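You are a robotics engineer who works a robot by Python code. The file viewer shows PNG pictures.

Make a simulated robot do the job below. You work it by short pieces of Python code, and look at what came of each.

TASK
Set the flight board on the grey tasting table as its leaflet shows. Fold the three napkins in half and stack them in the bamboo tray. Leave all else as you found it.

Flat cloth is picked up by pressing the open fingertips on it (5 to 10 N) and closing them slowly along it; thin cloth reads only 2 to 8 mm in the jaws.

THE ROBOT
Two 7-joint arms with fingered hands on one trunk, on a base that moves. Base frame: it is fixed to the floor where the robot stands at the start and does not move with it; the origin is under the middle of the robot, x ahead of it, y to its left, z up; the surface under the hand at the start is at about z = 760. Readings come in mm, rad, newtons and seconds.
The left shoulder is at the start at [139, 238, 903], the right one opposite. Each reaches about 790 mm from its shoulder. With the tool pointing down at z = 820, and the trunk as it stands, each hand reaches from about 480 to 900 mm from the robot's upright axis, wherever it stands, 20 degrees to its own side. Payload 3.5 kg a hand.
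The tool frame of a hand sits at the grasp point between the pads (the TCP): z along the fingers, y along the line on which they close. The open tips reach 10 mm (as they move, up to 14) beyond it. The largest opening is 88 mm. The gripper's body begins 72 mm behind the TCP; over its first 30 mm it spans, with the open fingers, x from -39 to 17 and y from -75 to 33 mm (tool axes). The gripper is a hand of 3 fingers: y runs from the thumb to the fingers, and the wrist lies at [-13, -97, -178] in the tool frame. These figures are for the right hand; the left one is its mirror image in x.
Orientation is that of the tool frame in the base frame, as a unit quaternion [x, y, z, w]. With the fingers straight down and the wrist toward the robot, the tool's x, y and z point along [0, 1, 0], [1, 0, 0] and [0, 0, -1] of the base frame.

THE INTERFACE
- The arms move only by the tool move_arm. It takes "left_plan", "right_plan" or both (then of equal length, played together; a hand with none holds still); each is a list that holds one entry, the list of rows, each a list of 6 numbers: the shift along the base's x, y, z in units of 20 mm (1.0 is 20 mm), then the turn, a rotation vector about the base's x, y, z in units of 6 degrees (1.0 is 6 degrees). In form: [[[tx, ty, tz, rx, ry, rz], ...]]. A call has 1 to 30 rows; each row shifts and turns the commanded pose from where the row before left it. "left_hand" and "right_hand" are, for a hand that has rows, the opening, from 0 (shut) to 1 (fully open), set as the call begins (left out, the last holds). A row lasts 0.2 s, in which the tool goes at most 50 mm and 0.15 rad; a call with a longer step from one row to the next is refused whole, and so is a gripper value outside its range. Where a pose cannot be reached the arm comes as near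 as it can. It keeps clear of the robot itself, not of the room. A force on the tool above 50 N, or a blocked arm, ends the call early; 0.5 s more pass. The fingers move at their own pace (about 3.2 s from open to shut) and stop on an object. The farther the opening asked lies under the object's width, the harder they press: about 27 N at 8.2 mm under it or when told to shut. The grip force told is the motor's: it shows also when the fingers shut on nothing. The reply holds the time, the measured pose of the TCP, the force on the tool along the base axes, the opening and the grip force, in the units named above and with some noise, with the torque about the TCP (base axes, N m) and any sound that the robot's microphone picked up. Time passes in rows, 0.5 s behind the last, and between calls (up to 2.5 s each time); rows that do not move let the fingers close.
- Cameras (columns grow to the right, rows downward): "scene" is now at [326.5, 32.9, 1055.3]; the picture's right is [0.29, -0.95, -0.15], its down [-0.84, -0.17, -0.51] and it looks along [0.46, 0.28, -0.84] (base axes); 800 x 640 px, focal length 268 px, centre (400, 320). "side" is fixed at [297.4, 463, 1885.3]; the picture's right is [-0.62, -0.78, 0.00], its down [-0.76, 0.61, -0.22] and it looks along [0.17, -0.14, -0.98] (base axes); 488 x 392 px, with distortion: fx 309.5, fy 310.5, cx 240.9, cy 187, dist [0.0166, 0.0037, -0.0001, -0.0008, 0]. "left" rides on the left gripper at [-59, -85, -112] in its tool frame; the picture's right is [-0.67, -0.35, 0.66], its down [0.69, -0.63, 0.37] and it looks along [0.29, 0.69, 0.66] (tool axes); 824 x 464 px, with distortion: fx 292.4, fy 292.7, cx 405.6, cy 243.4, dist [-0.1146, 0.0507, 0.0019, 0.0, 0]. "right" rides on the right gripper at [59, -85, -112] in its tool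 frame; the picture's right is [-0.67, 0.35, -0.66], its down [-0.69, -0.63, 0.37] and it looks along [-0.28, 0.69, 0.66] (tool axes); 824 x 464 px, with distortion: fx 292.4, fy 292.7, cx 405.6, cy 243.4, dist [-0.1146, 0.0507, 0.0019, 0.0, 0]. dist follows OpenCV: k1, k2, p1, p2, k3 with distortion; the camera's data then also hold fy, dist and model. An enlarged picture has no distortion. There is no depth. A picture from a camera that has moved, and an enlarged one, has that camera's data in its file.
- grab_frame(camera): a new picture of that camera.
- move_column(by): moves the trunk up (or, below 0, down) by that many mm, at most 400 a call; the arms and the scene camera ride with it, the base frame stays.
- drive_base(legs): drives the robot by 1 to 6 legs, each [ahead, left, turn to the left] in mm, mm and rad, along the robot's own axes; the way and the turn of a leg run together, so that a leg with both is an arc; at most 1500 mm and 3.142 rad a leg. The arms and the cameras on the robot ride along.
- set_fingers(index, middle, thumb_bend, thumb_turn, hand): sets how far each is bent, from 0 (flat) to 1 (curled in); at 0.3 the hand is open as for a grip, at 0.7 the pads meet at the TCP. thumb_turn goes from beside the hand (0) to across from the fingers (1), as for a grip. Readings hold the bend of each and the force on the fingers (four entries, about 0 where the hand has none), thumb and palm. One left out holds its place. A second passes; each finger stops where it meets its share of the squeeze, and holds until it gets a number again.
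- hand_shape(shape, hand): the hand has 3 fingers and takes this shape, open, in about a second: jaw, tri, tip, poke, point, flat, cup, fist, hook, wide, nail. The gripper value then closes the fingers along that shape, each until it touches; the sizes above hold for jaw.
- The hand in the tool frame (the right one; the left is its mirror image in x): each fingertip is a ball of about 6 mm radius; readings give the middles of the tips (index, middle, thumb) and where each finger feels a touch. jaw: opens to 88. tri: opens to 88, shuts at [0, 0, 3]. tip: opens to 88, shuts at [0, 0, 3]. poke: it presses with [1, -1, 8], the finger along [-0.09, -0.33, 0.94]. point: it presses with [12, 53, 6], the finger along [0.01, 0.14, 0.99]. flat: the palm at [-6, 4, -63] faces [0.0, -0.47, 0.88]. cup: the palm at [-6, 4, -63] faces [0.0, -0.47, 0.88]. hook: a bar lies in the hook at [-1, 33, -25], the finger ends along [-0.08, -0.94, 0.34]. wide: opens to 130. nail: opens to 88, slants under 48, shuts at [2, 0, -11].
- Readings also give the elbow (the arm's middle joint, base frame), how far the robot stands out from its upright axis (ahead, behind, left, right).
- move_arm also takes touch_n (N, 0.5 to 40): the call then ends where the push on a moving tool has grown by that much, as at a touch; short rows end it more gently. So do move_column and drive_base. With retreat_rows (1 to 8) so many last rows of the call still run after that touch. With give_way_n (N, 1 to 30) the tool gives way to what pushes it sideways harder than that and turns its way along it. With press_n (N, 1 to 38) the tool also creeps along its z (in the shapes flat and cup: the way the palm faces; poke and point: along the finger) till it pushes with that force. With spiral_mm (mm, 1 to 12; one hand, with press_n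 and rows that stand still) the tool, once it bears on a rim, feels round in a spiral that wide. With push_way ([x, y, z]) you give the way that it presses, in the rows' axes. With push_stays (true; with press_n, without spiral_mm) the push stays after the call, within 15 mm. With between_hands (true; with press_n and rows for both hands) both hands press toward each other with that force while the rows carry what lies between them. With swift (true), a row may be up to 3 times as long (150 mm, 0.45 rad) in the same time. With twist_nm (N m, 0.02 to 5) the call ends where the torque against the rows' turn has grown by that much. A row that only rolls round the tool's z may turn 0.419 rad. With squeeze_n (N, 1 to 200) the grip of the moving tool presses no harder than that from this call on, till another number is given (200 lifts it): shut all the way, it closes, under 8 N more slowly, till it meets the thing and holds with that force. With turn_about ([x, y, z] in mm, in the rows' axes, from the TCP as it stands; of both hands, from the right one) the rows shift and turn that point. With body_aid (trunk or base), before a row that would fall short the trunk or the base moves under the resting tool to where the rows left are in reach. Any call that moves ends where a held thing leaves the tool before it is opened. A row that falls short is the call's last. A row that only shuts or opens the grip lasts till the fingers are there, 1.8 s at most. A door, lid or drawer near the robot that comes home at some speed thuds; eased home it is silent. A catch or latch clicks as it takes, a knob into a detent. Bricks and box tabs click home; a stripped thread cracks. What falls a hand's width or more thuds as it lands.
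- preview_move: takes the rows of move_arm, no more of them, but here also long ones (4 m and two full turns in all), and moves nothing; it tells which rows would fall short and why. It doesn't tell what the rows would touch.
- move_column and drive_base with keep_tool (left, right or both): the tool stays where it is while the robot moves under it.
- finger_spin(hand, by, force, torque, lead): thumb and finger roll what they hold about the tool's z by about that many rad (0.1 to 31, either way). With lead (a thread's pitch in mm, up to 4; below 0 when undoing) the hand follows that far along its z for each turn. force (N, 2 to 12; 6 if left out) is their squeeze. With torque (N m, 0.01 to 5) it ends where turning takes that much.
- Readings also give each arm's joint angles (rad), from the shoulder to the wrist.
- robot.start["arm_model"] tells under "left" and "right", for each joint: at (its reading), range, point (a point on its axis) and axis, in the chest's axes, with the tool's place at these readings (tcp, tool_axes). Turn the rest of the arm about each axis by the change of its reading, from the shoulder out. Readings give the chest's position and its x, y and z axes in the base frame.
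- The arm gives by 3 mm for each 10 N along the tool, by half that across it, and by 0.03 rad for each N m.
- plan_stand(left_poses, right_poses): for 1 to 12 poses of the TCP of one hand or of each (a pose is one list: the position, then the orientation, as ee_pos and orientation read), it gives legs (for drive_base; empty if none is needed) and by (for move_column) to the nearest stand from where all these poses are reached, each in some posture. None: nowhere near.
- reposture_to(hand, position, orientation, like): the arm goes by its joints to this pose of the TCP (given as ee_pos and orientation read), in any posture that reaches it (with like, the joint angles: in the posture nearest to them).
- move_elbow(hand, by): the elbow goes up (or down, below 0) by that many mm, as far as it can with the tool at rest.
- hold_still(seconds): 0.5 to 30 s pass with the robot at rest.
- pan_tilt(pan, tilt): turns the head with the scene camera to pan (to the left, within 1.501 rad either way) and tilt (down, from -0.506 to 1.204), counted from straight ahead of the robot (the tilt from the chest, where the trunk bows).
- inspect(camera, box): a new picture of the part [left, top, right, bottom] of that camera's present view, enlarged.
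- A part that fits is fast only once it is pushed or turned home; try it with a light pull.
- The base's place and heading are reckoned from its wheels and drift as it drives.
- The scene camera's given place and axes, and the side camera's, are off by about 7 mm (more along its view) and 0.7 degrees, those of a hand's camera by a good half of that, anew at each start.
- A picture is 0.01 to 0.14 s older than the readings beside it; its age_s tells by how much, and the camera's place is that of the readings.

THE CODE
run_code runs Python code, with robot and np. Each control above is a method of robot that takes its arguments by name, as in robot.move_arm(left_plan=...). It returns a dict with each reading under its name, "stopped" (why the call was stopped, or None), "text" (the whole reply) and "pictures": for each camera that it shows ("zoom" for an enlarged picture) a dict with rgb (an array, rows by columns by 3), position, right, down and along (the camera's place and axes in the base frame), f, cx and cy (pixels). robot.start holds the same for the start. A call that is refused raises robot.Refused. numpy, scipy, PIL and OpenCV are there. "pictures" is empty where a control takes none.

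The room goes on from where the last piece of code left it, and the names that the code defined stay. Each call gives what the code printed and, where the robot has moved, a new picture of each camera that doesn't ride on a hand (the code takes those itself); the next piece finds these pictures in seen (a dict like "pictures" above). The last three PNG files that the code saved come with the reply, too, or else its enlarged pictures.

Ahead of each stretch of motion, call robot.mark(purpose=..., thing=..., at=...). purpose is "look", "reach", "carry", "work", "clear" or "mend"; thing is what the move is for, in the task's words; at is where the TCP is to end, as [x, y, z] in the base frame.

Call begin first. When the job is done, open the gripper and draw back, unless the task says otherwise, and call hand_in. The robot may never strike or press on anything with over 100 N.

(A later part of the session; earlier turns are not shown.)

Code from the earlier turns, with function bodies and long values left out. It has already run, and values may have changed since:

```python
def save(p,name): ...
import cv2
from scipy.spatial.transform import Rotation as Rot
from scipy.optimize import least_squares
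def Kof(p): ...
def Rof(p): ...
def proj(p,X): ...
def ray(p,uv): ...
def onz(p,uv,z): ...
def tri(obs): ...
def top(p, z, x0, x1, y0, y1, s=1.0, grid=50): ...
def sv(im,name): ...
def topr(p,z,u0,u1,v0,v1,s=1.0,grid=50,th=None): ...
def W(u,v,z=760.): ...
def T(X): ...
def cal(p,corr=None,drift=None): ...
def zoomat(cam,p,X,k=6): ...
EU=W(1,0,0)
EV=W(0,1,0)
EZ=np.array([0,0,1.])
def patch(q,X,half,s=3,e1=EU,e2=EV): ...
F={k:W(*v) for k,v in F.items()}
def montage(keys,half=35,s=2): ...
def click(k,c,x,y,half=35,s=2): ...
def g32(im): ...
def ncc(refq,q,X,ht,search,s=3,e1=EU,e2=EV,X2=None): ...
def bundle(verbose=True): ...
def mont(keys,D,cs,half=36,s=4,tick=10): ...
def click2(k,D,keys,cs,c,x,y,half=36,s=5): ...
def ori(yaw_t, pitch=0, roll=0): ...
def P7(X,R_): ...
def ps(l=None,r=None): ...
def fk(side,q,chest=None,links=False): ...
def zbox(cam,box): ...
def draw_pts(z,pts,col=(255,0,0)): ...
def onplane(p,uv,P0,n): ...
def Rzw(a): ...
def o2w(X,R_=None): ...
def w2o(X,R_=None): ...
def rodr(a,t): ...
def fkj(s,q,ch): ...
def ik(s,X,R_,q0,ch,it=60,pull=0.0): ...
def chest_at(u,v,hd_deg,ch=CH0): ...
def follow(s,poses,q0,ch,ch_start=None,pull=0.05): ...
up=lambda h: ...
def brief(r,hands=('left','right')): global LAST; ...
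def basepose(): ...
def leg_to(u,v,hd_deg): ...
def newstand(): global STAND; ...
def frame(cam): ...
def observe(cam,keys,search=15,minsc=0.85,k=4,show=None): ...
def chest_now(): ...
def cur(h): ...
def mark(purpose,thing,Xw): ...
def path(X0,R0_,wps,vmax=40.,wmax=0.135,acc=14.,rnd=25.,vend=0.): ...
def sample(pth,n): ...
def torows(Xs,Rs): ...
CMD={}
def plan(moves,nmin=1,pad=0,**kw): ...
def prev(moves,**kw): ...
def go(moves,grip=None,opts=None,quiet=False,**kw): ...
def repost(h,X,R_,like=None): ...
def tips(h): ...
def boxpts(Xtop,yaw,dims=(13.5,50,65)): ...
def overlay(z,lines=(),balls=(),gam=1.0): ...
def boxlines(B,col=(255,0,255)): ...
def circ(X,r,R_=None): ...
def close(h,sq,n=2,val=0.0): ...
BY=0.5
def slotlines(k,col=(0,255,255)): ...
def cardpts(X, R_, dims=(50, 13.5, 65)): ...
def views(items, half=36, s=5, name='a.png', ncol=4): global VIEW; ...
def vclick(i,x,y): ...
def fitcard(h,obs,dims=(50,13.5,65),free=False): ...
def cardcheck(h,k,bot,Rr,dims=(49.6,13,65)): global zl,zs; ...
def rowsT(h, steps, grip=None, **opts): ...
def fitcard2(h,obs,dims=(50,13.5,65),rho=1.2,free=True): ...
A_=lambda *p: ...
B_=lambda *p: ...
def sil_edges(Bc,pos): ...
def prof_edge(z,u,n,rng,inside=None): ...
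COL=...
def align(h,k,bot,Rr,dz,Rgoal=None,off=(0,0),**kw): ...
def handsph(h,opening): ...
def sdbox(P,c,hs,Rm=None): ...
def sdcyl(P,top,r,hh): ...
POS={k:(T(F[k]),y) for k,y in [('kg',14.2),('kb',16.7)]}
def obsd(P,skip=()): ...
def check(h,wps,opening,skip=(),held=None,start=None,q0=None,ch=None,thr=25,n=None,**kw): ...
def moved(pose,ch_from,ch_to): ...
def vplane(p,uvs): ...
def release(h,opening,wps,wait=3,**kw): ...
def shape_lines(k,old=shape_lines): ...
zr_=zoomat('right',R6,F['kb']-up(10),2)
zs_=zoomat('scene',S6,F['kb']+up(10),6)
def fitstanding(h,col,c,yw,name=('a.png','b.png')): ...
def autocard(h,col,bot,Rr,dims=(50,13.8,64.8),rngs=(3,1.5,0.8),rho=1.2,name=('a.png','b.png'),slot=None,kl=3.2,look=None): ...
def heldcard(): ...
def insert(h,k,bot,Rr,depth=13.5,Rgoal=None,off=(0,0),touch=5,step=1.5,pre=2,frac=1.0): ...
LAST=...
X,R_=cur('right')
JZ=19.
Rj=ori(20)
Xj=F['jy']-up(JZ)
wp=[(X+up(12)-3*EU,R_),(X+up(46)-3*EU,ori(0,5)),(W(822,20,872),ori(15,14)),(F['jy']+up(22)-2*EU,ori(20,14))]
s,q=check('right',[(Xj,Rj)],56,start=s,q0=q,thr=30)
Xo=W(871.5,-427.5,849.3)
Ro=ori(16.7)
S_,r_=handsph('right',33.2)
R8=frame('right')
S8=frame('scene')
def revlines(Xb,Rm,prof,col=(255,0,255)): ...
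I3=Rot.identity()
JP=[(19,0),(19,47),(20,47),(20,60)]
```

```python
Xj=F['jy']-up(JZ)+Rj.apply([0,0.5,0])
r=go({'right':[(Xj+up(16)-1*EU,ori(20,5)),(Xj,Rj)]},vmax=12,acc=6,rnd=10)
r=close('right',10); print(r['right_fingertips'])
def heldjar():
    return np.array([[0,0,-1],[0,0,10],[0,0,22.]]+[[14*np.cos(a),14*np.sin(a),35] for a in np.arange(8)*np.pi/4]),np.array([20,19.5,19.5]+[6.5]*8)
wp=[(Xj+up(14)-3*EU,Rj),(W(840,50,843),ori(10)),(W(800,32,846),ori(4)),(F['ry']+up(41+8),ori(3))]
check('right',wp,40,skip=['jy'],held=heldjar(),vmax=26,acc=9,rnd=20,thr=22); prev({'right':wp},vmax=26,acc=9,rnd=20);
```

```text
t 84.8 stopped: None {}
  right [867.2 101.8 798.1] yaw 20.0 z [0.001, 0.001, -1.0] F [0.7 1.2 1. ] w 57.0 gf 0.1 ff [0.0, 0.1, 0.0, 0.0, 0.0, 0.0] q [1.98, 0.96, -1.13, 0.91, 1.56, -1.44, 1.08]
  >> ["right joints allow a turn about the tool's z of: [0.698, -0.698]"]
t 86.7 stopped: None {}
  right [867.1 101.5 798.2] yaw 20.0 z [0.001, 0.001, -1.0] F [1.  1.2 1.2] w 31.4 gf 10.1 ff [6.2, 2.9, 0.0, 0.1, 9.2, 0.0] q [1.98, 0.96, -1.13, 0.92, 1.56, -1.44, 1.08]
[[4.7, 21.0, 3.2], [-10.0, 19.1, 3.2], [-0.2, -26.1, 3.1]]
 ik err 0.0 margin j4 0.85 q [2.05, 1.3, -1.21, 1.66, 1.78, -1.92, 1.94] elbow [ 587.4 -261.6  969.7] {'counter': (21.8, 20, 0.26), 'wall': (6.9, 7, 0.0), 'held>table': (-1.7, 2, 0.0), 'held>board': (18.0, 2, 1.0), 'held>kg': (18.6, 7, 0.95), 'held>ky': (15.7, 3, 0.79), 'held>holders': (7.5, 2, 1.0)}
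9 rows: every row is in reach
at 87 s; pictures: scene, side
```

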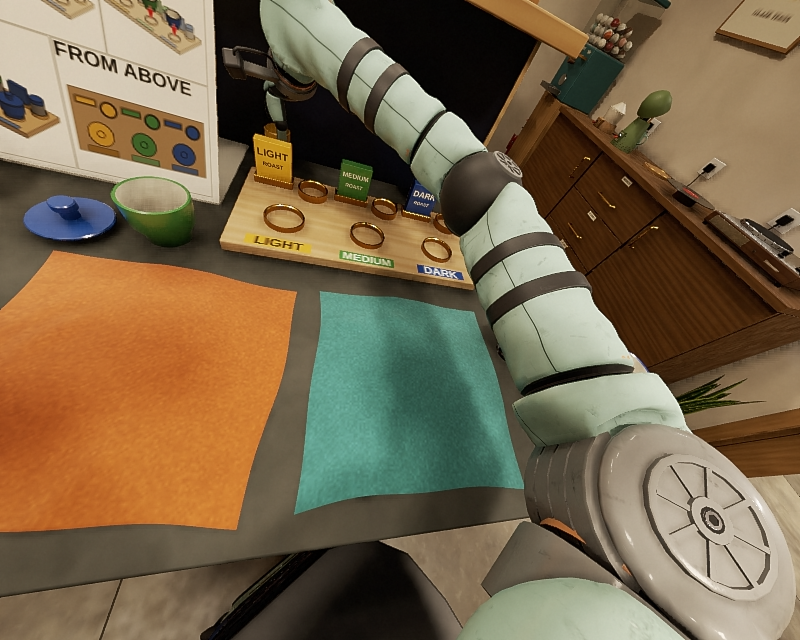

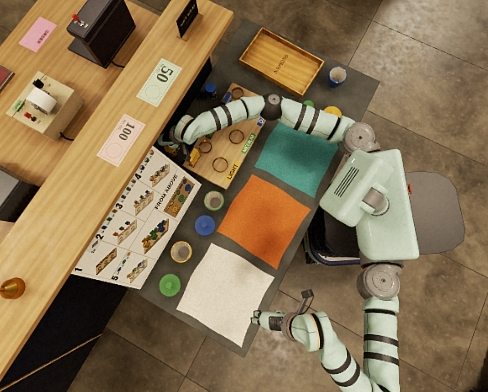

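```python
CMD['right']=None; X,R_=cur('right')
wp=[(X+up(14)-3*EU,Rj),(W(840,50,841),ori(10)),(W(800,32,844),ori(4)),(F['ry']+up(38+7)+2.5*EU,ori(3))]
mark('carry','yellow bean jar',F['ry']+up(27))
r=go({'right':wp},vmax=26,acc=9,rnd=20,pad=1)
from scipy.spatial import ConvexHull
ANG=np.linspace(0,2*np.pi,96,endpoint=False); CA,SA=np.cos(ANG),np.sin(ANG)
def revpts(Xb,ax,prof):
    e1=np.cross(ax,[1,0,0.]); e1/=np.linalg.norm(e1); e2=np.cross(ax,e1)
    return np.vstack([Xb+ax*z+r*(CA[:,None]*e1+SA[:,None]*e2) for r,z in prof])
def hulleq(q,P):
    u=proj(q,P); H=ConvexHull(u); return H.equations,u[H.vertices]
def sdh(eq,U): return (U@eq[:,:2].T+eq[:,2]).max(1)
def autorev(h,parts,Xb,ax,pics,rngs=(3,1.5,0.8),names=('a.png','b.png'),extra=(),fixax=False,fixz=False,crop=True,step=2.0):
    # parts: list of (profile, colour test or None); Xb bottom centre, ax up axis
    x=np.r_[Xb,ax[:2]/ax[2]*100]; x00=x.copy()
    def pose(x):
        a=np.r_[x[3:5]/100,1]; return x[:3],a/np.linalg.norm(a)
    qs=[cal(z) for z in pics]
    for rg in rngs:
        Xb,a=pose(x); data=[]
        for ip,(z,q) in enumerate(zip(pics,qs)):
            sc=q['f']/((Xb+a*20-q['position'])@q['along']); hs=[hulleq(q,revpts(Xb,a,p)) for p,_ in parts]
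            for k,(eq,V) in enumerate(hs):
                if parts[k][1] is False: continue
                V2=np.vstack([V,V[:1]]); L=np.r_[0,np.cumsum(np.linalg.norm(np.diff(V2,axis=0),axis=1))]
                for s_ in np.arange(0,L[-1],step*sc):
                    u=np.array([np.interp(s_,L,V2[:,0]),np.interp(s_,L,V2[:,1])])
                    if any(sdh(e2,u[None])[0]<1.0*sc for k2,(e2,_) in enumerate(hs) if k2!=k): continue
                    n=eq[(eq[:,:2]@u+eq[:,2]).argmax(),:2]
                    e=prof_edge(z,u,n,rg*sc,parts[k][1])
                    if e is not None: data.append((ip,k,e,sc))
        groups={}
        for i,d in enumerate(data): groups.setdefault((d[0],d[1]),[]).append(i)
        def res(x):
            Xb,a=pose(x); out=np.zeros(len(data))
            for (ip,k),ii in groups.items():
                eq,_=hulleq(qs[ip],revpts(Xb,a,parts[k][0])); out[ii]=sdh(eq,np.array([data[i][2] for i in ii]))/data[ii[0]][3]/0.25
            return np.r_[out,(x[3:5]-x00[3:5])*(3 if fixax else 0.1),(x[2]-x00[2])*(3 if fixz else 0.1)]
        s=least_squares(res,x,loss='cauchy',f_scale=1.5,diff_step=None,x_scale=1,jac='2-point'); x=s.x
    Xb,a=pose(x); f=s.fun[:len(data)]
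    print('bottom',np.round(T(Xb),2).tolist(),'axis',np.round(T(a),3).tolist(),'inl',[(pics[ip]['cam'],k,int((abs(f[ii])<2).sum()),len(ii),round(float(np.median(f[ii])*0.25),2)) for (ip,k),ii in groups.items()])
    for ip,(z,nm) in enumerate(zip(pics,names)):
        im=overlay(z,list(extra),(),0.7)
        for p,_ in parts:
            _,V=hulleq(qs[ip],revpts(Xb,a,p)); cv2.polylines(im,[np.round(V*16).astype(np.int32)],True,(255,255,255),1,cv2.LINE_AA,4)
        for d,ff in zip(data,f):
            if d[0]==ip: cv2.circle(im,(int(d[2][0]*16),int(d[2][1]*16)),24,(255,0,255) if abs(ff)<2 else (255,0,0),-1,cv2.LINE_AA,4)
        if z['cam']=='scene' and crop:
            u=proj(qs[ip],Xb+a*22).astype(int); x0=np.clip(u[0]-225,0,350); y0=np.clip(u[1]-225,0,190); im=cv2.resize(im[y0:y0+450,x0:x0+450],None,fx=1.6,fy=1.6,interpolation=cv2.INTER_CUBIC)
        sv(im,nm)
    return Xb,a
def jarparts(c): return [([(20,47),(20,59),(19,60)],COL[c]),([(18.5,0),(19.3,0.8),(19.3,47)],None)]
def heldpics(h,lk,kl=2.6): return [z for z in [zoomat(h,frame(h),lk,kl),zoomat('scene',frame('scene'),lk,6)] if z is not None]
def ringl(k): 
    a,b=(23.7,20.8) if k[0]=='r' else (28,25)
    return [(circ(F[k],a),(0,255,255)),(circ(F[k],b),(0,255,255))]
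X,R_=cur('right'); pics=heldpics('right',X-up(18)-3*EU)
Xb,ax=autorev('right',jarparts('y'),X+R_.apply([0,-2.5,38]),EZ,pics,rngs=(4,2,1),extra=ringl('ry')); print('bottom-ring',T(Xb-F['ry']))
```

```text
t 89.6 stopped: None {}
  right [760.4  32.4 837.5] yaw 3.1 z [-0.006, 0.001, -1.0] F [ 1.2 -0.2 -2.1] w 32.1 gf 10.1 ff [6.3, 2.9, 0.1, 0.0, 9.3, 0.0] q [2.07, 1.31, -1.25, 1.65, 1.77, -1.88, 1.91]
  >> ["right joints allow a turn about the tool's z of: [1.396, -2.269]"]
bottom [757.1, 33.76, 799.25] axis [0.006, 0.016, 1.0] inl [('right', 0, 20, 21, -0.05), ('right', 1, 18, 47, 0.36), ('scene', 0, 14, 21, 0.22), ('scene', 1, 44, 67, -0.06)]
bottom-ring [-0.5  2.1  6.8]
at 90 s; pictures: scene, side, a.png, b.png
```

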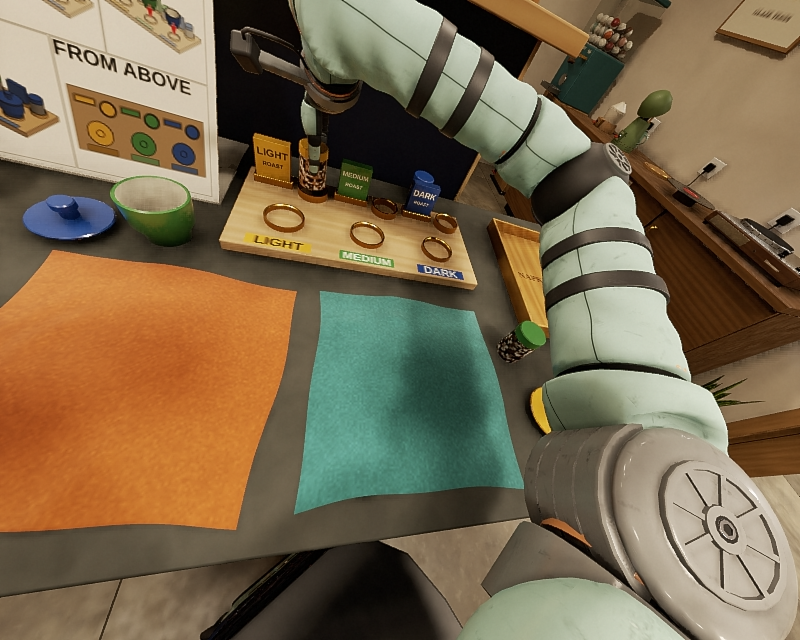

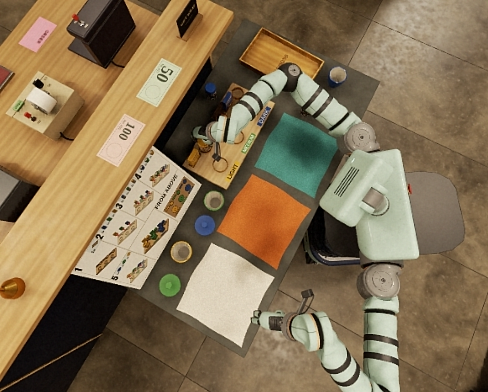

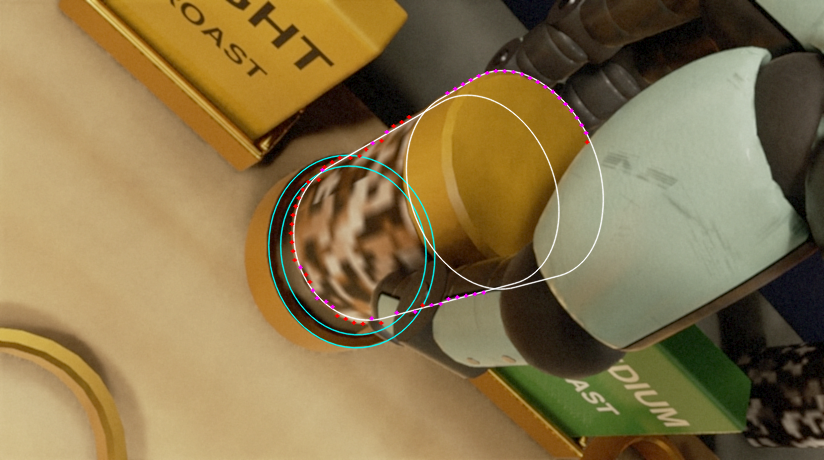

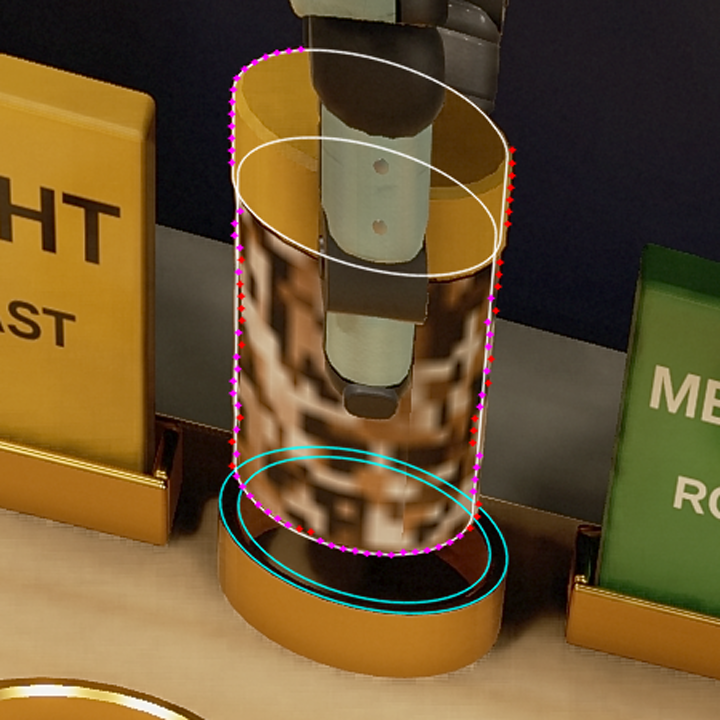

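```python
def setdown(h,Xb,target,depth,ax=None,touch=5,step=2.0,pre=2,hov=2.5):
    X,R_=cur(h); b=R_.inv().apply(Xb-X); rv=np.zeros(3)
    if ax is not None:
        c=np.cross(ax,EZ); rv=c*np.arcsin(np.linalg.norm(c))/max(np.linalg.norm(c),1e-9)
    Rt=Rot.from_rotvec(rv)*R_; h1=min((Xb-target)[2],hov); Xs=target-Rt.apply(b)
    Xs_=[X+(Xs+up(h1)-X)*t for t in np.linspace(0,1,pre+1)]; Rs=[Rot.from_rotvec(rv*t)*R_ for t in np.linspace(0,1,pre+1)]
    n=int(np.ceil((h1+depth)/step))
    for i in range(1,n+1): Xs_.append(Xs+up(h1-(h1+depth)*i/n)); Rs.append(Rt)
    r=robot.move_arm(**{h+'_plan':[torows(np.array(Xs_),Rot.concatenate(Rs))]},touch_n=touch); CMD[h]=None; brief(r,(h,))
    X,R_=cur(h); Xb2=X+R_.apply(b); print('  bottom-rim',T(Xb2-target)); return Xb2
def showheld(h,Xb,parts,extra=(),kl=2.6,names=('a.png','b.png')):
    for z,nm in zip(heldpics(h,Xb+up(18),kl),names):
        im=overlay(z,list(extra),(),0.7); q=cal(z)
        for p,_ in parts:
            _,V=hulleq(q,revpts(Xb,EZ,p)); cv2.polylines(im,[np.round(V*16).astype(np.int32)],True,(255,255,255),1,cv2.LINE_AA,4)
        if z['cam']=='scene':
            u=proj(q,Xb+up(22)).astype(int); x0=np.clip(u[0]-225,0,350); y0=np.clip(u[1]-225,0,190); im=cv2.resize(im[y0:y0+450,x0:x0+450],None,fx=1.4,fy=1.4,interpolation=cv2.INTER_CUBIC)
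        sv(im,nm)
def jarparts(c): return [([(20.1,47),(20.1,59),(19,60)],COL[c]),([(18.8,0),(19.5,0.8),(19.5,47)],None)]
Xb2=setdown('right',Xb-0.3*EV,F['ry'],15,ax=ax,pre=3)
showheld('right',F['ry']-up(11.6),jarparts('y'))
```

```text
t 92.3 stopped: None {}
  right [760.2  29.4 817.5] yaw 3.1 z [0.006, 0.009, -1.0] F [2.3 1.  2.4] w 32.3 gf 10.1 ff [6.9, 3.8, 0.1, 0.0, 9.5, 0.0] q [2.02, 1.33, -1.25, 1.69, 1.71, -1.83, 1.92]
  bottom-rim [ -0.2  -0.9 -13.2]
at 92 s; pictures: scene, side, a.png, b.png
```

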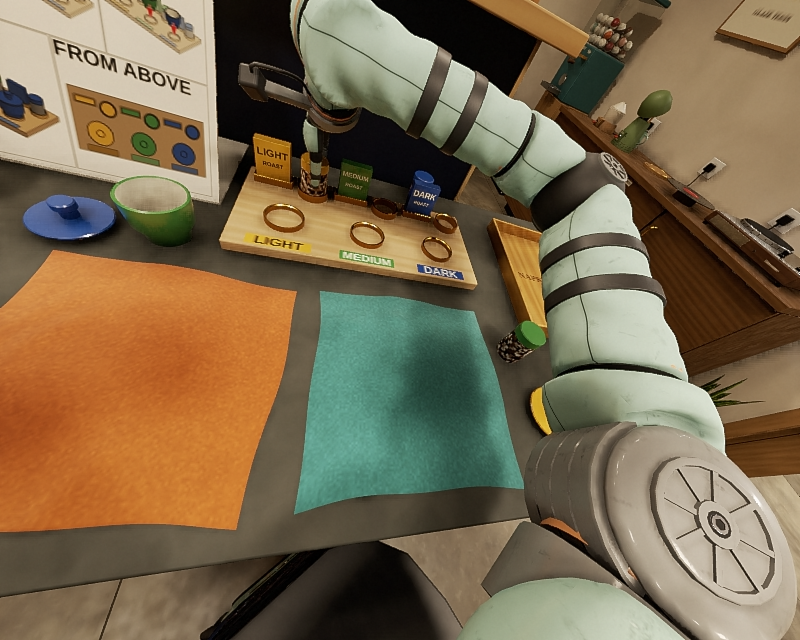

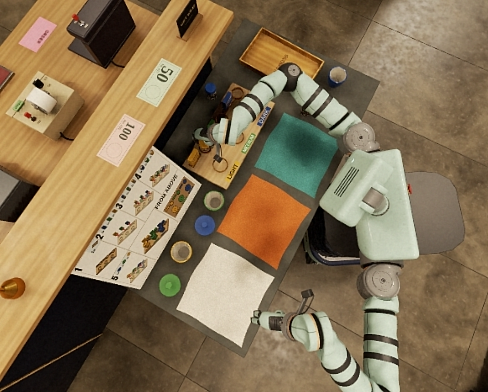

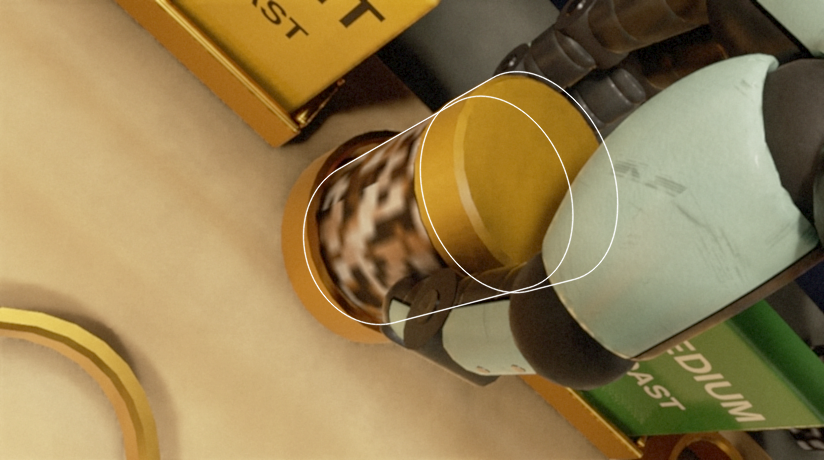

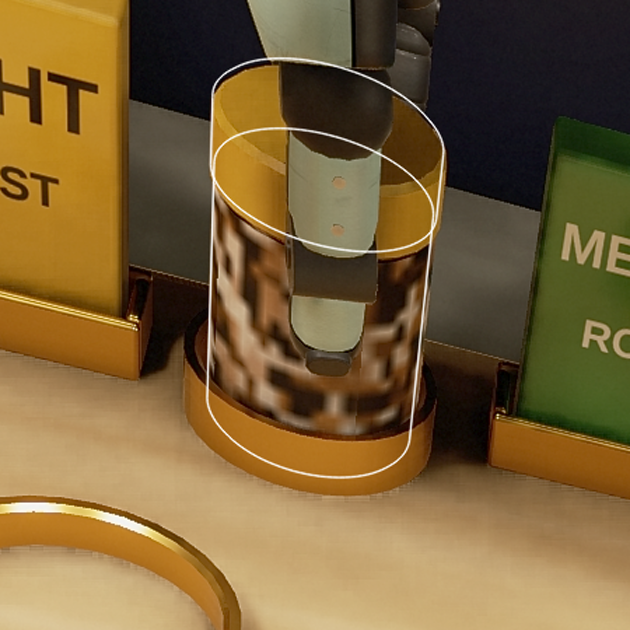

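```python
POS['jy']=(T(F['ry'])+up(48),0)
X,R_=cur('right'); CMD['right']=None
Rj=ori(0); Xj=F['jb']-up(JZ)
wp=[(X+up(12)-2*EU,R_),(X+up(58)-2*EU,ori(2,3)),(W(800,-80,877),ori(0,10)),(W(840,-160,866),ori(0,14)),(F['jb']+up(22)-2*EU,ori(0,14))]
s,q=check('right',wp,55,thr=25,rnd=18,vmax=30,acc=10); prev({'right':wp},rnd=18,vmax=30,acc=10)
s,q=check('right',[(Xj+up(16)-1*EU,ori(0,5)),(Xj,Rj)],56,start=s,q0=q,thr=25)
```

```text
ik err 0.0 margin j4 0.72 q [1.8, 1.83, -1.2, 1.74, 1.43, -1.32, 1.49] elbow [ 518.  -402.1  976.1] {'kg': (17.4, 10, 0.5), 'kb': (16.6, 10, 0.73), 'jy': (4.1, 10, 0.0), 'jb': (11.4, 10, 1.0), 'holders': (16.9, 10, 0.0)}
13 rows: every row is in reach
 ik err 0.0 margin j2 0.74 q [1.77, 1.72, -1.19, 1.54, 1.68, -1.41, 1.33] elbow [ 538.7 -380.4  963.8] {'wall': (19.9, 7, 1.0), 'board': (16.9, 10, 1.0), 'kb': (21.9, 12, 0.3), 'jb': (6.6, 0, 0.6)}
at 92 s; pictures: scene, side
```

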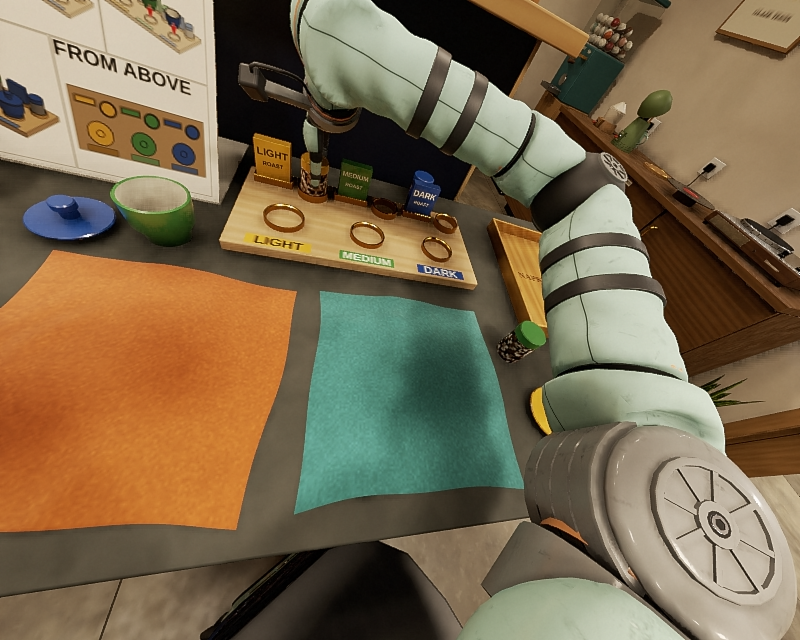

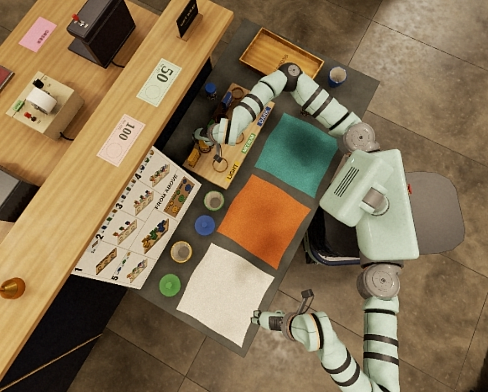

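```python
mark('reach','blue bean jar',Xj)
r=release('right',55,wp,wait=4,rnd=18,vmax=30,acc=10)
showheld('right',F['jb']-up(60),jarparts('b'),kl=2)
```

```text
t 97.3 stopped: None {}
  right [ 850.2 -173.3  840.7] yaw -0.1 z [0.24, 0.002, -0.971] F [-0.4  2.1  0.8] w 54.0 gf 0.1 ff [0.1, 0.0, 0.0, 0.0, 0.0, 0.0] q [1.78, 1.83, -1.18, 1.73, 1.43, -1.31, 1.48]
at 97 s; pictures: scene, side, a.png, b.png
```

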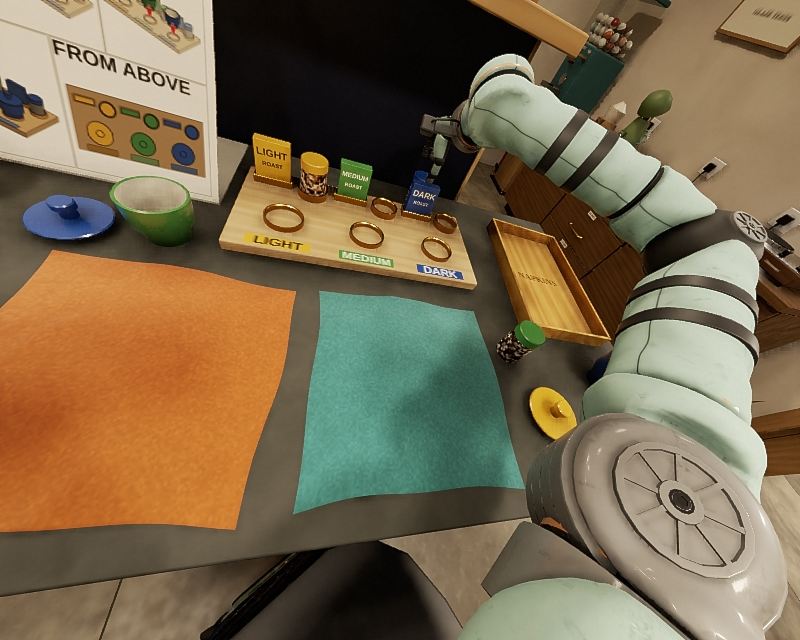

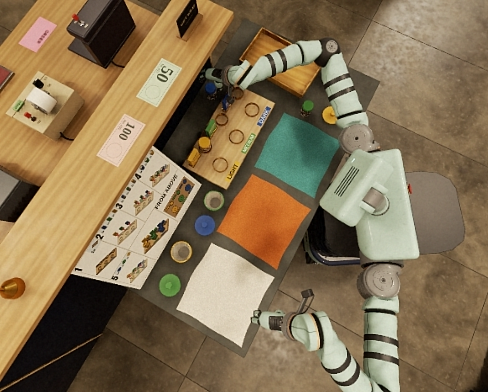

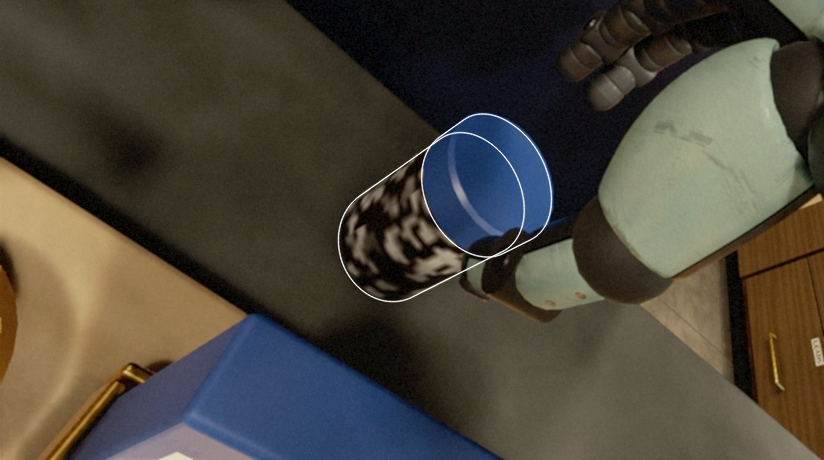

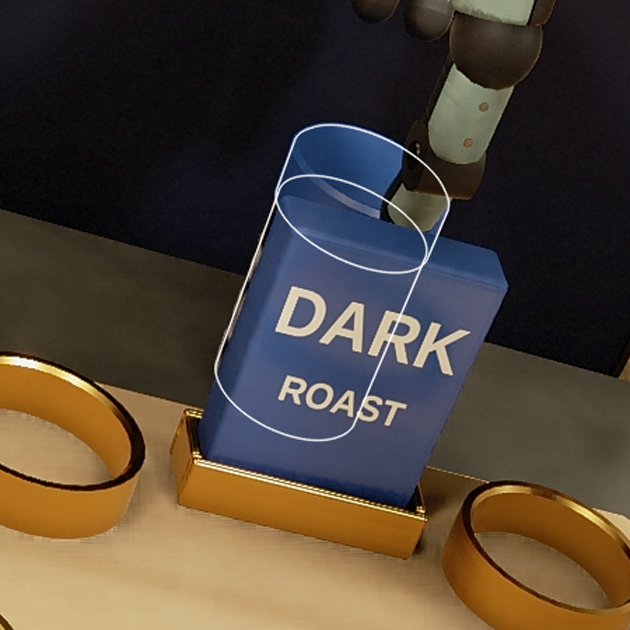

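```python
Xj=F['jb']-up(JZ)+Rj.apply([0,1.5,0])
r=go({'right':[(Xj+up(16)-2*EU,ori(0,5)),(Xj,Rj)]},vmax=12,acc=6,rnd=10)
r=close('right',10); print(r['right_fingertips'])
CMD['right']=None; X,R_=cur('right'); hb=X[2]-760.3
wp=[(X+up(16)-2*EU-3*EV,Rj),(W(835,-212,841),ori(2)),(W(800,-219,844),ori(3)),(F['rb']+up(hb+7)+3*EU-0.8*EV,ori(3))]
check('right',wp,40,skip=['jb'],held=heldjar(),vmax=26,acc=9,rnd=20,thr=22); prev({'right':wp},vmax=26,acc=9,rnd=20)
if 25<r['right_gripper_width']<40:
    mark('carry','blue bean jar',F['rb']+up(27))
    r=go({'right':wp},vmax=26,acc=9,rnd=20,pad=1)
    X,R_=cur('right'); pics=heldpics('right',X-up(18)-3*EU)
    Xb,ax=autorev('right',jarparts('b'),X+R_.apply([0.5,-3,hb]),EZ,pics,rngs=(4,2,1),extra=ringl('rb')); print('bottom-ring',T(Xb-F['rb']))
```

```text
t 99.0 stopped: None {}
  right [ 853.2 -173.5  799.7] yaw 0.1 z [-0.003, 0.008, -1.0] F [0.9 0.6 0.7] w 54.0 gf 0.0 ff [0.0, 0.0, 0.0, 0.1, 0.0, 0.1] q [1.84, 1.73, -1.27, 1.52, 1.69, -1.38, 1.31]
  >> ["right joints allow a turn about the tool's z of: [1.745, -1.571]"]
t 100.9 stopped: None {}
  right [ 853.3 -173.   799.8] yaw -0.0 z [-0.004, 0.007, -1.0] F [1.1 0.8 0.7] w 33.5 gf 7.4 ff [4.0, 1.7, 0.0, 0.1, 5.7, 0.1] q [1.84, 1.72, -1.27, 1.52, 1.69, -1.38, 1.31]
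[[5.7, 21.7, 2.8], [-9.2, 23.4, 2.8], [0.1, -25.7, 2.5]]
 ik err 0.0 margin j2 0.5 q [1.81, 2.06, -1.18, 1.92, 1.82, -1.42, 1.34] elbow [ 463.3 -444.4  996. ] {'wall': (21.8, 2, 0.0), 'held>table': (-2.8, 6, 0.0), 'held>board': (15.5, 2, 1.0), 'held>kb': (16.3, 3, 0.94), 'held>holders': (5.0, 2, 1.0)}
8 rows: every row is in reach
t 103.1 stopped: None {}
  right [ 762.9 -219.1  838.9] yaw 2.7 z [0.004, 0.001, -1.0] F [ 0.8  1.6 -0.1] w 32.3 gf 10.3 ff [6.1, 3.1, 0.0, 0.1, 9.2, 0.1] q [1.84, 2.06, -1.21, 1.91, 1.81, -1.42, 1.34]
  >> ["right joints allow a turn about the tool's z of: [1.047, -1.396]"]
bottom [762.62, -219.77, 798.89] axis [-0.023, 0.01, 1.0] inl [('right', 0, 17, 18, -0.12), ('right', 1, 27, 47, -0.11), ('scene', 0, 18, 22, 0.08), ('scene', 1, 50, 63, -0.02)]
bottom-ring [ 3.  -1.8  6.4]
at 103 s; pictures: scene, side, a.png, b.png
```

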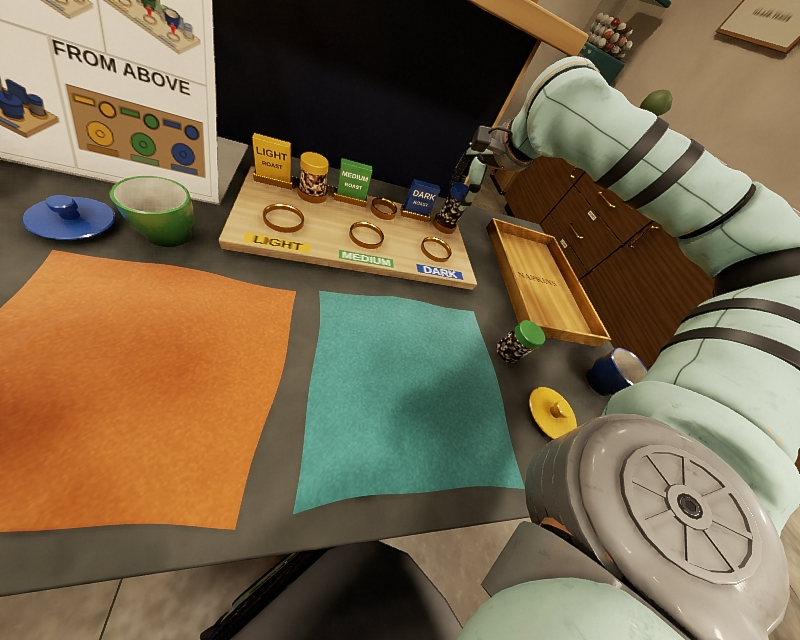

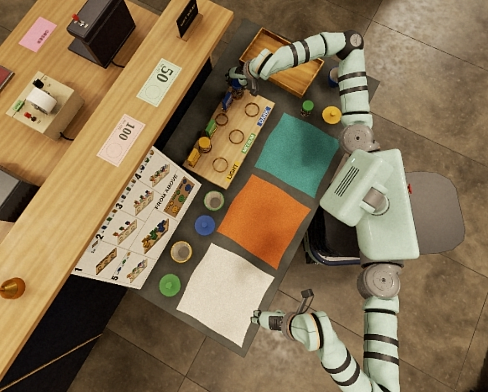

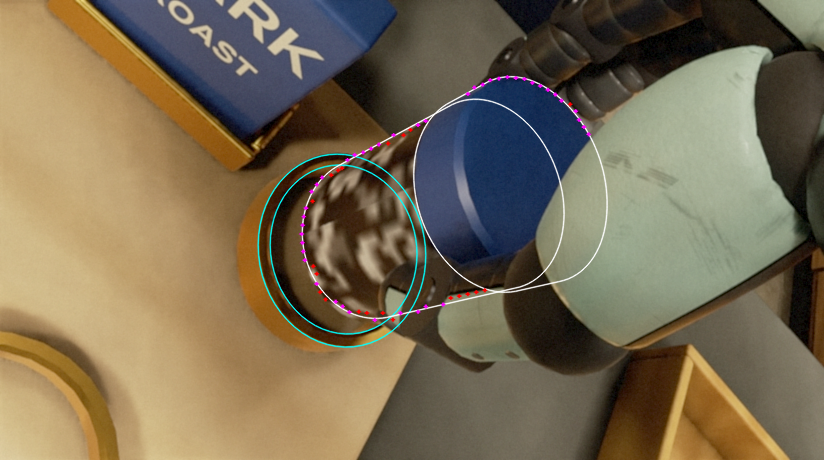

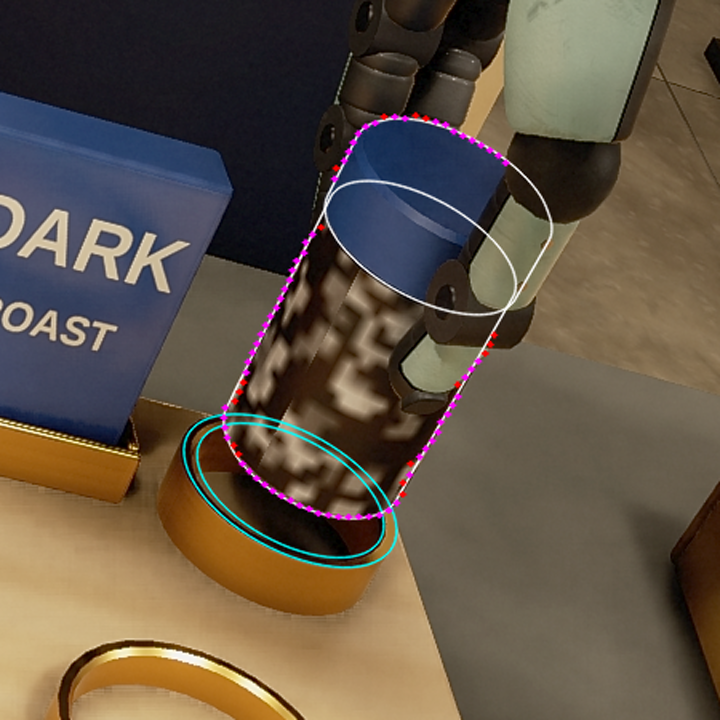

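```python
Xb2=setdown('right',Xb,F['rb'],15,ax=ax,pre=3)
showheld('right',F['rb']-up(12.2),jarparts('b'))
```

```text
t 106.4 stopped: stopped in row 12 (right hand): the force on the tool changed by as much as was asked; the commanded pose now lies on the row's line, as far along as the tool got {}
  right [ 760.9 -216.6  819.9] yaw 2.7 z [-0.019, 0.009, -1.0] F [-0.3 -0.2  1.6] w 31.9 gf 9.8 ff [6.2, 3.4, 0.0, 0.0, 9.5, 0.1] q [1.8, 2.06, -1.23, 1.92, 1.79, -1.36, 1.34]
  bottom-rim [  0.    1.  -12.6]
at 106 s; pictures: scene, side, a.png, b.png
```

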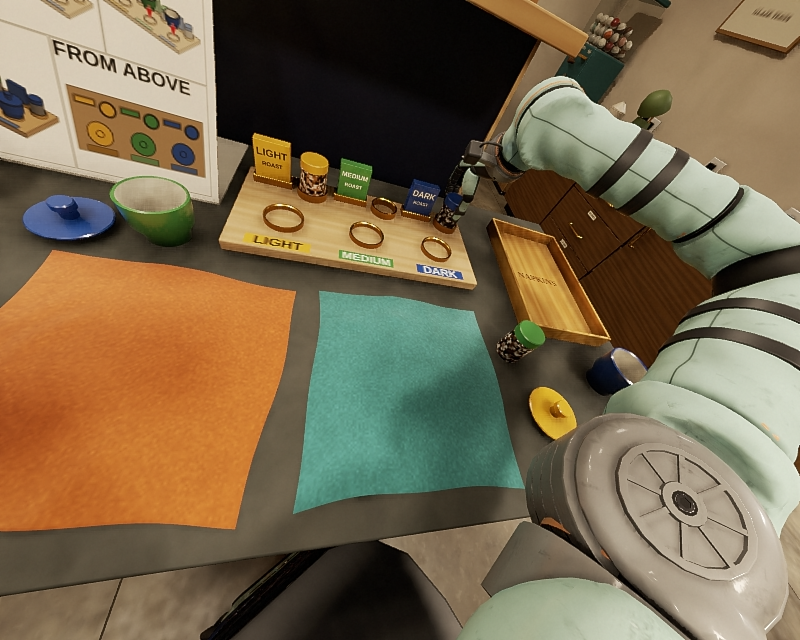

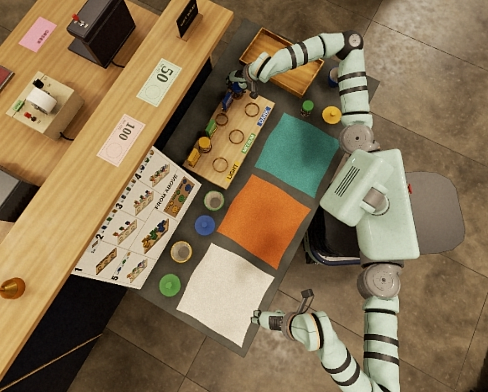

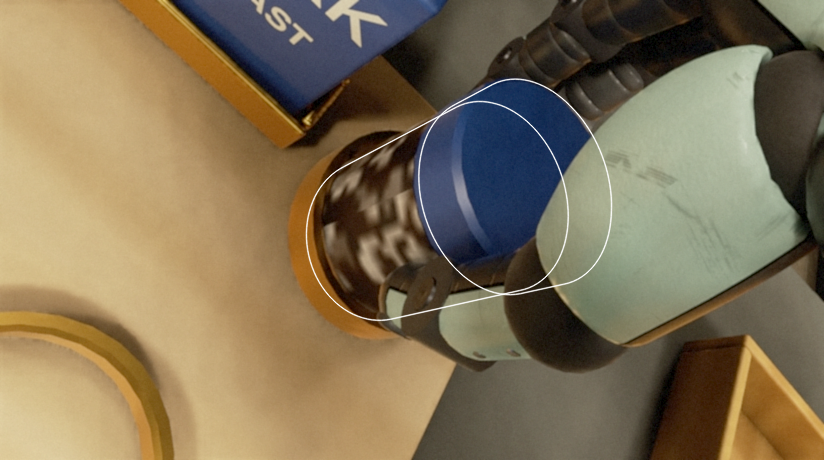

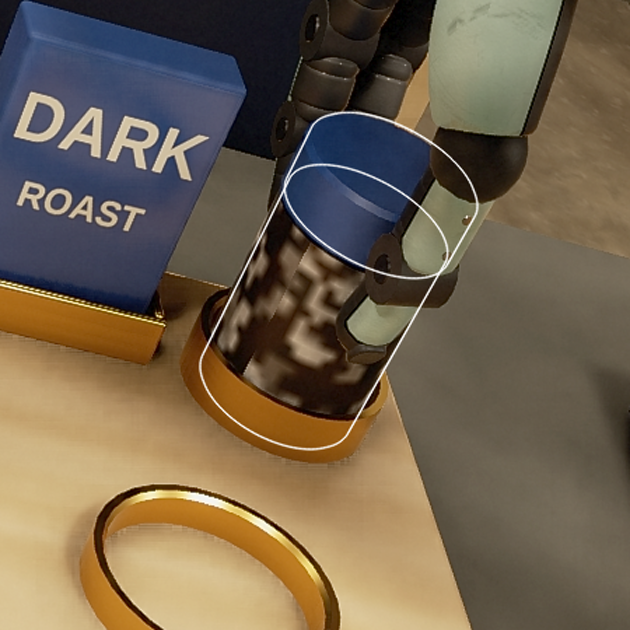

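```python
POS['jb']=(T(F['rb'])+up(48),0)
chN=chest_at(12,-50,0.5)
X,R_=cur('right'); CMD['right']=None
hovN=(F['jg']+up(45),ori(15)); hovQ=moved(hovN,chN,chest_now()); print(T(hovQ[0]))
wpR=[(X+up(12),R_),(X+up(56),ori(4)),hovQ]
s,q=check('right',wpR,55,thr=25,rnd=25); prev({'right':wpR},rnd=25)
print('N right'); s=hovN
for nm,w in [('jg',[(F['jg']-up(19),ori(15))]),('rg',[(F['jg']+up(40),ori(15)),(F['rg']+up(48),ori(8))]),('ub',[(F['rg']+up(90),ori(8)),(F['ub']+up(40),ori(10)),(F['ub']-up(12),ori(10))]),
   ('cb',[(F['ub']+up(50),ori(10)),(F['cb']+up(55),ori(10))]),('ly',[(F['cb']+up(100),ori(10)),(F['ly']+up(60),ori(55)),(F['ly']-up(4),ori(55))]),('cy',[(F['ly']+up(90),ori(55)),(F['cy']+up(80),ori(35))])]:
    print(nm,end=''); s,q=check('right',w,55,thr=-100,start=s,q0=q,ch=chN)
print('N left'); s=moved(cur('left'),chest_now(),chN); q=np.array(LAST['left_joint angles'])
for nm,w in [('ug',[(F['ug']+up(40),ori(0)),(F['ug']-up(12),ori(0))]),('cg',[(F['ug']+up(60),ori(0)),(F['cg']+up(55),ori(5))]),('uy',[(F['uy']+up(50),ori(15)),(F['uy']-up(12),ori(15))]),
   ('cy',[(F['uy']+up(50),ori(15)),(F['cy']+up(55),ori(10))]),('lb',[(F['lb']+up(50),ori(0)),(F['lb']-up(4),ori(0))]),('cb',[(F['lb']+up(100),ori(0)),(F['cb']+up(90),ori(-35))]),('lg',[(F['lg']+up(60),ori(20)),(F['lg']-up(4),ori(20))]),('cg',[(F['lg']+up(100),ori(20)),(F['cg']+up(90),ori(-20))])]:
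    print(nm,end=''); s,q=check('left',w,55,thr=-100,start=s,q0=q,ch=chN)
```

```text
[555.8 -55.8 863.8]
 ik err 0.0 margin j4 0.07 q [1.94, 1.93, -0.91, 2.44, 2.1, -1.47, 1.29] elbow [ 489.7 -423.2  996.7] {'kb': (19.0, 0, 0.36), 'jb': (5.2, 10, 0.0), 'holders': (19.4, 5, 0.0)}
11 rows: every row is in reach
N right
jg ik err 0.0 margin j4 0.02 q [0.87, 2.14, -0.14, 2.49, 1.81, -1.0, 1.24] elbow [ 221.4 -542.4 1043.3] {}
rg ik err 118.7 margin j4 0.02 q [-0.59, 2.54, 1.35, 1.72, 1.68, -0.95, 1.33] elbow [ 372.5 -445.  1038.7] {}
ub ik err 118.7 margin j2 0.03 q [-0.36, 1.33, 1.26, 2.29, 2.06, -1.59, 0.77] elbow [ 108.3 -585.5  875.7] {}
cb ik err 13.2 margin j2 0.02 q [-0.73, 2.54, 1.49, 1.68, 1.82, -1.24, 1.26] elbow [ 382.4 -447.  1019.5] {}
ly ik err 12.6 margin j2 0.02 q [-0.42, 1.46, 1.22, 2.49, 2.33, -1.32, 0.18] elbow [ 134.6 -589.   907.2] {}
cy ik err 172.9 margin j2 0.02 q [-0.45, 2.54, 1.35, 1.95, 1.69, -0.7, 1.12] elbow [ 359.4 -439.7 1062. ] {}
N left
ug ik err 0.0 margin j4 0.35 q [1.79, 1.51, -0.98, 2.09, 1.73, -1.62, 1.55] elbow [353.6 434.8 948.7] {}
cg ik err 0.0 margin j4 0.42 q [2.25, 0.67, -1.28, 1.5, 1.79, -1.92, 2.0] elbow [480.8 210.6 985.1] {}
uy ik err 0.0 margin j4 0.59 q [1.75, 1.87, -1.17, 1.83, 1.76, -1.27, 1.13] elbow [257.  469.5 980. ] {}
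cy ik err 0.0 margin j4 0.61 q [2.17, 1.02, -1.25, 1.75, 1.81, -1.91, 1.98] elbow [451.9 314.4 982.2] {}
lb ik err 0.0 margin j4 0.44 q [1.73, 1.78, -1.1, 2.07, 1.69, -1.27, 1.22] elbow [282.4 464.7 970.5] {}
cb ik err 0.0 margin j4 0.44 q [2.24, 0.38, -1.03, 1.09, 1.72, -1.62, 1.07] elbow [480.5 125.8 967.1] {}
lg ik err 0.0 margin j4 0.59 q [1.5, 1.97, -1.11, 1.58, 1.87, -1.04, 0.77] elbow [230.5 472.6 986.2] {}
cg ik err 0.0 margin j2 0.6 q [2.16, 0.74, -1.06, 1.5, 1.78, -1.78, 1.43] elbow [481.  236.6 968.5] {}
at 106 s; pictures: scene, side
```

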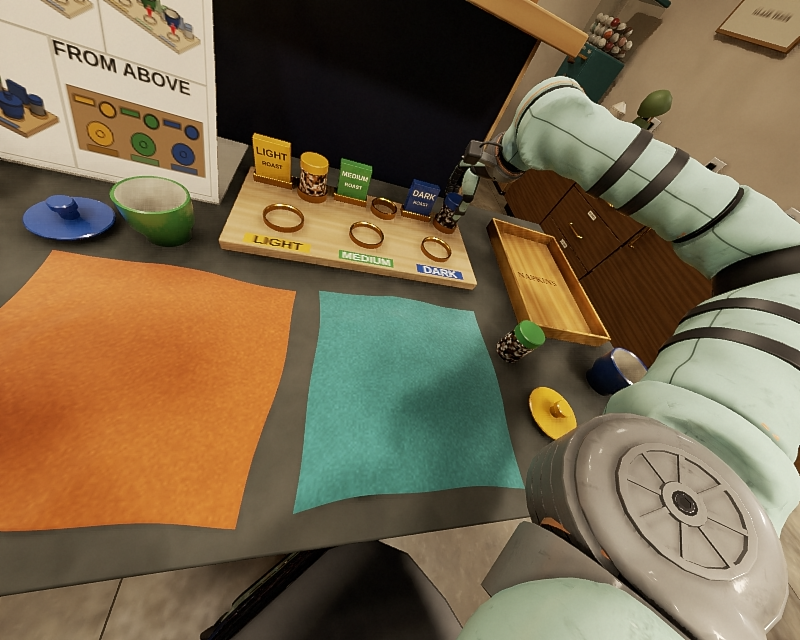

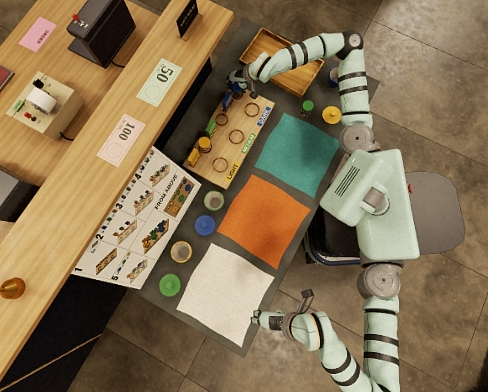

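```python
chN=chest_at(-3,-48,0.5)
hovN=(F['jg']+up(45),ori(50)); hovQ=moved(hovN,chN,chest_now()); print(T(hovQ[0]))
wpR=[(X+up(12),R_),(X+up(56),ori(4)),hovQ]
s,q=check('right',wpR,55,thr=25,rnd=25); prev({'right':wpR},rnd=25)
print('N right'); s=hovN
for nm,w in [('jg',[(F['jg']-up(19),ori(50))]),('rg',[(F['jg']+up(40),ori(50)),(F['rg']+up(48),ori(10))]),('ub',[(F['rg']+up(90),ori(10)),(F['ub']+up(40),ori(35)),(F['ub']-up(12),ori(35))]),
   ('cb',[(F['ub']+up(50),ori(35)),(F['cb']+up(55),ori(10))]),('ly',[(F['cb']+up(100),ori(10)),(F['ly']+up(60),ori(80)),(F['ly']-up(4),ori(80))]),('cy',[(F['ly']+up(90),ori(80)),(F['cy']+up(80),ori(35))])]:
    print(nm,end=''); s,q=check('right',w,55,thr=-100,start=s,q0=q,ch=chN)
print('N left'); s=moved(cur('left'),chest_now(),chN); q=np.array(LAST['left_joint angles'])
for nm,w in [('lb',[(F['lb']+up(50),ori(0)),(F['lb']-up(4),ori(0))]),('cb',[(F['lb']+up(100),ori(0)),(F['cb']+up(90),ori(-35))])]:
    print(nm,end=''); s,q=check('left',w,55,thr=-100,start=s,q0=q,ch=chN)
```

```text
[569.5 -49.5 863.8]
 ik err 0.0 margin j4 0.29 q [1.98, 1.94, -1.09, 2.22, 2.41, -1.25, 0.28] elbow [ 490.8 -423.7  993.4] {'kb': (18.3, 0, 0.3), 'jb': (5.2, 10, 0.0), 'holders': (19.4, 5, 0.0)}
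15 rows: every row is in reach
N right
jg ik err 0.0 margin j4 0.21 q [1.84, 1.96, -1.17, 2.31, 2.21, -1.01, 0.2] elbow [ 225.5 -563.6  990.4] {}
rg ik err 0.0 margin j4 0.21 q [2.15, 0.76, -1.22, 1.19, 1.68, -1.54, 1.23] elbow [ 470.8 -332.   962.2] {}
ub ik err 0.0 margin j2 0.15 q [1.99, 2.41, -1.49, 2.16, 2.48, -1.11, -0.22] elbow [  91.  -554.1  990. ] {}
cb ik err 0.0 margin j2 0.16 q [2.08, 1.19, -1.2, 1.74, 1.77, -1.57, 1.38] elbow [ 418.6 -449.   971.9] {}
ly ik err 0.0 margin j5 0.04 q [2.24, 2.22, -1.65, 2.39, 2.66, -1.28, -0.54] elbow [ 149.2 -570.8  971.9] {}
cy ik err 0.0 margin j5 0.02 q [2.35, 0.55, -1.36, 1.18, 1.89, -1.36, 1.0] elbow [ 464.6 -255.5 1004.8] {}
N left
lb ik err 0.0 margin j4 0.35 q [1.64, 1.72, -0.98, 2.01, 1.7, -1.32, 1.21] elbow [282.1 464.1 958.6] {}
cb ik err 0.0 margin j4 0.5 q [2.24, 0.33, -1.0, 0.98, 1.69, -1.62, 0.99] elbow [463.4 115.3 964. ] {}
at 106 s; pictures: scene, side
```

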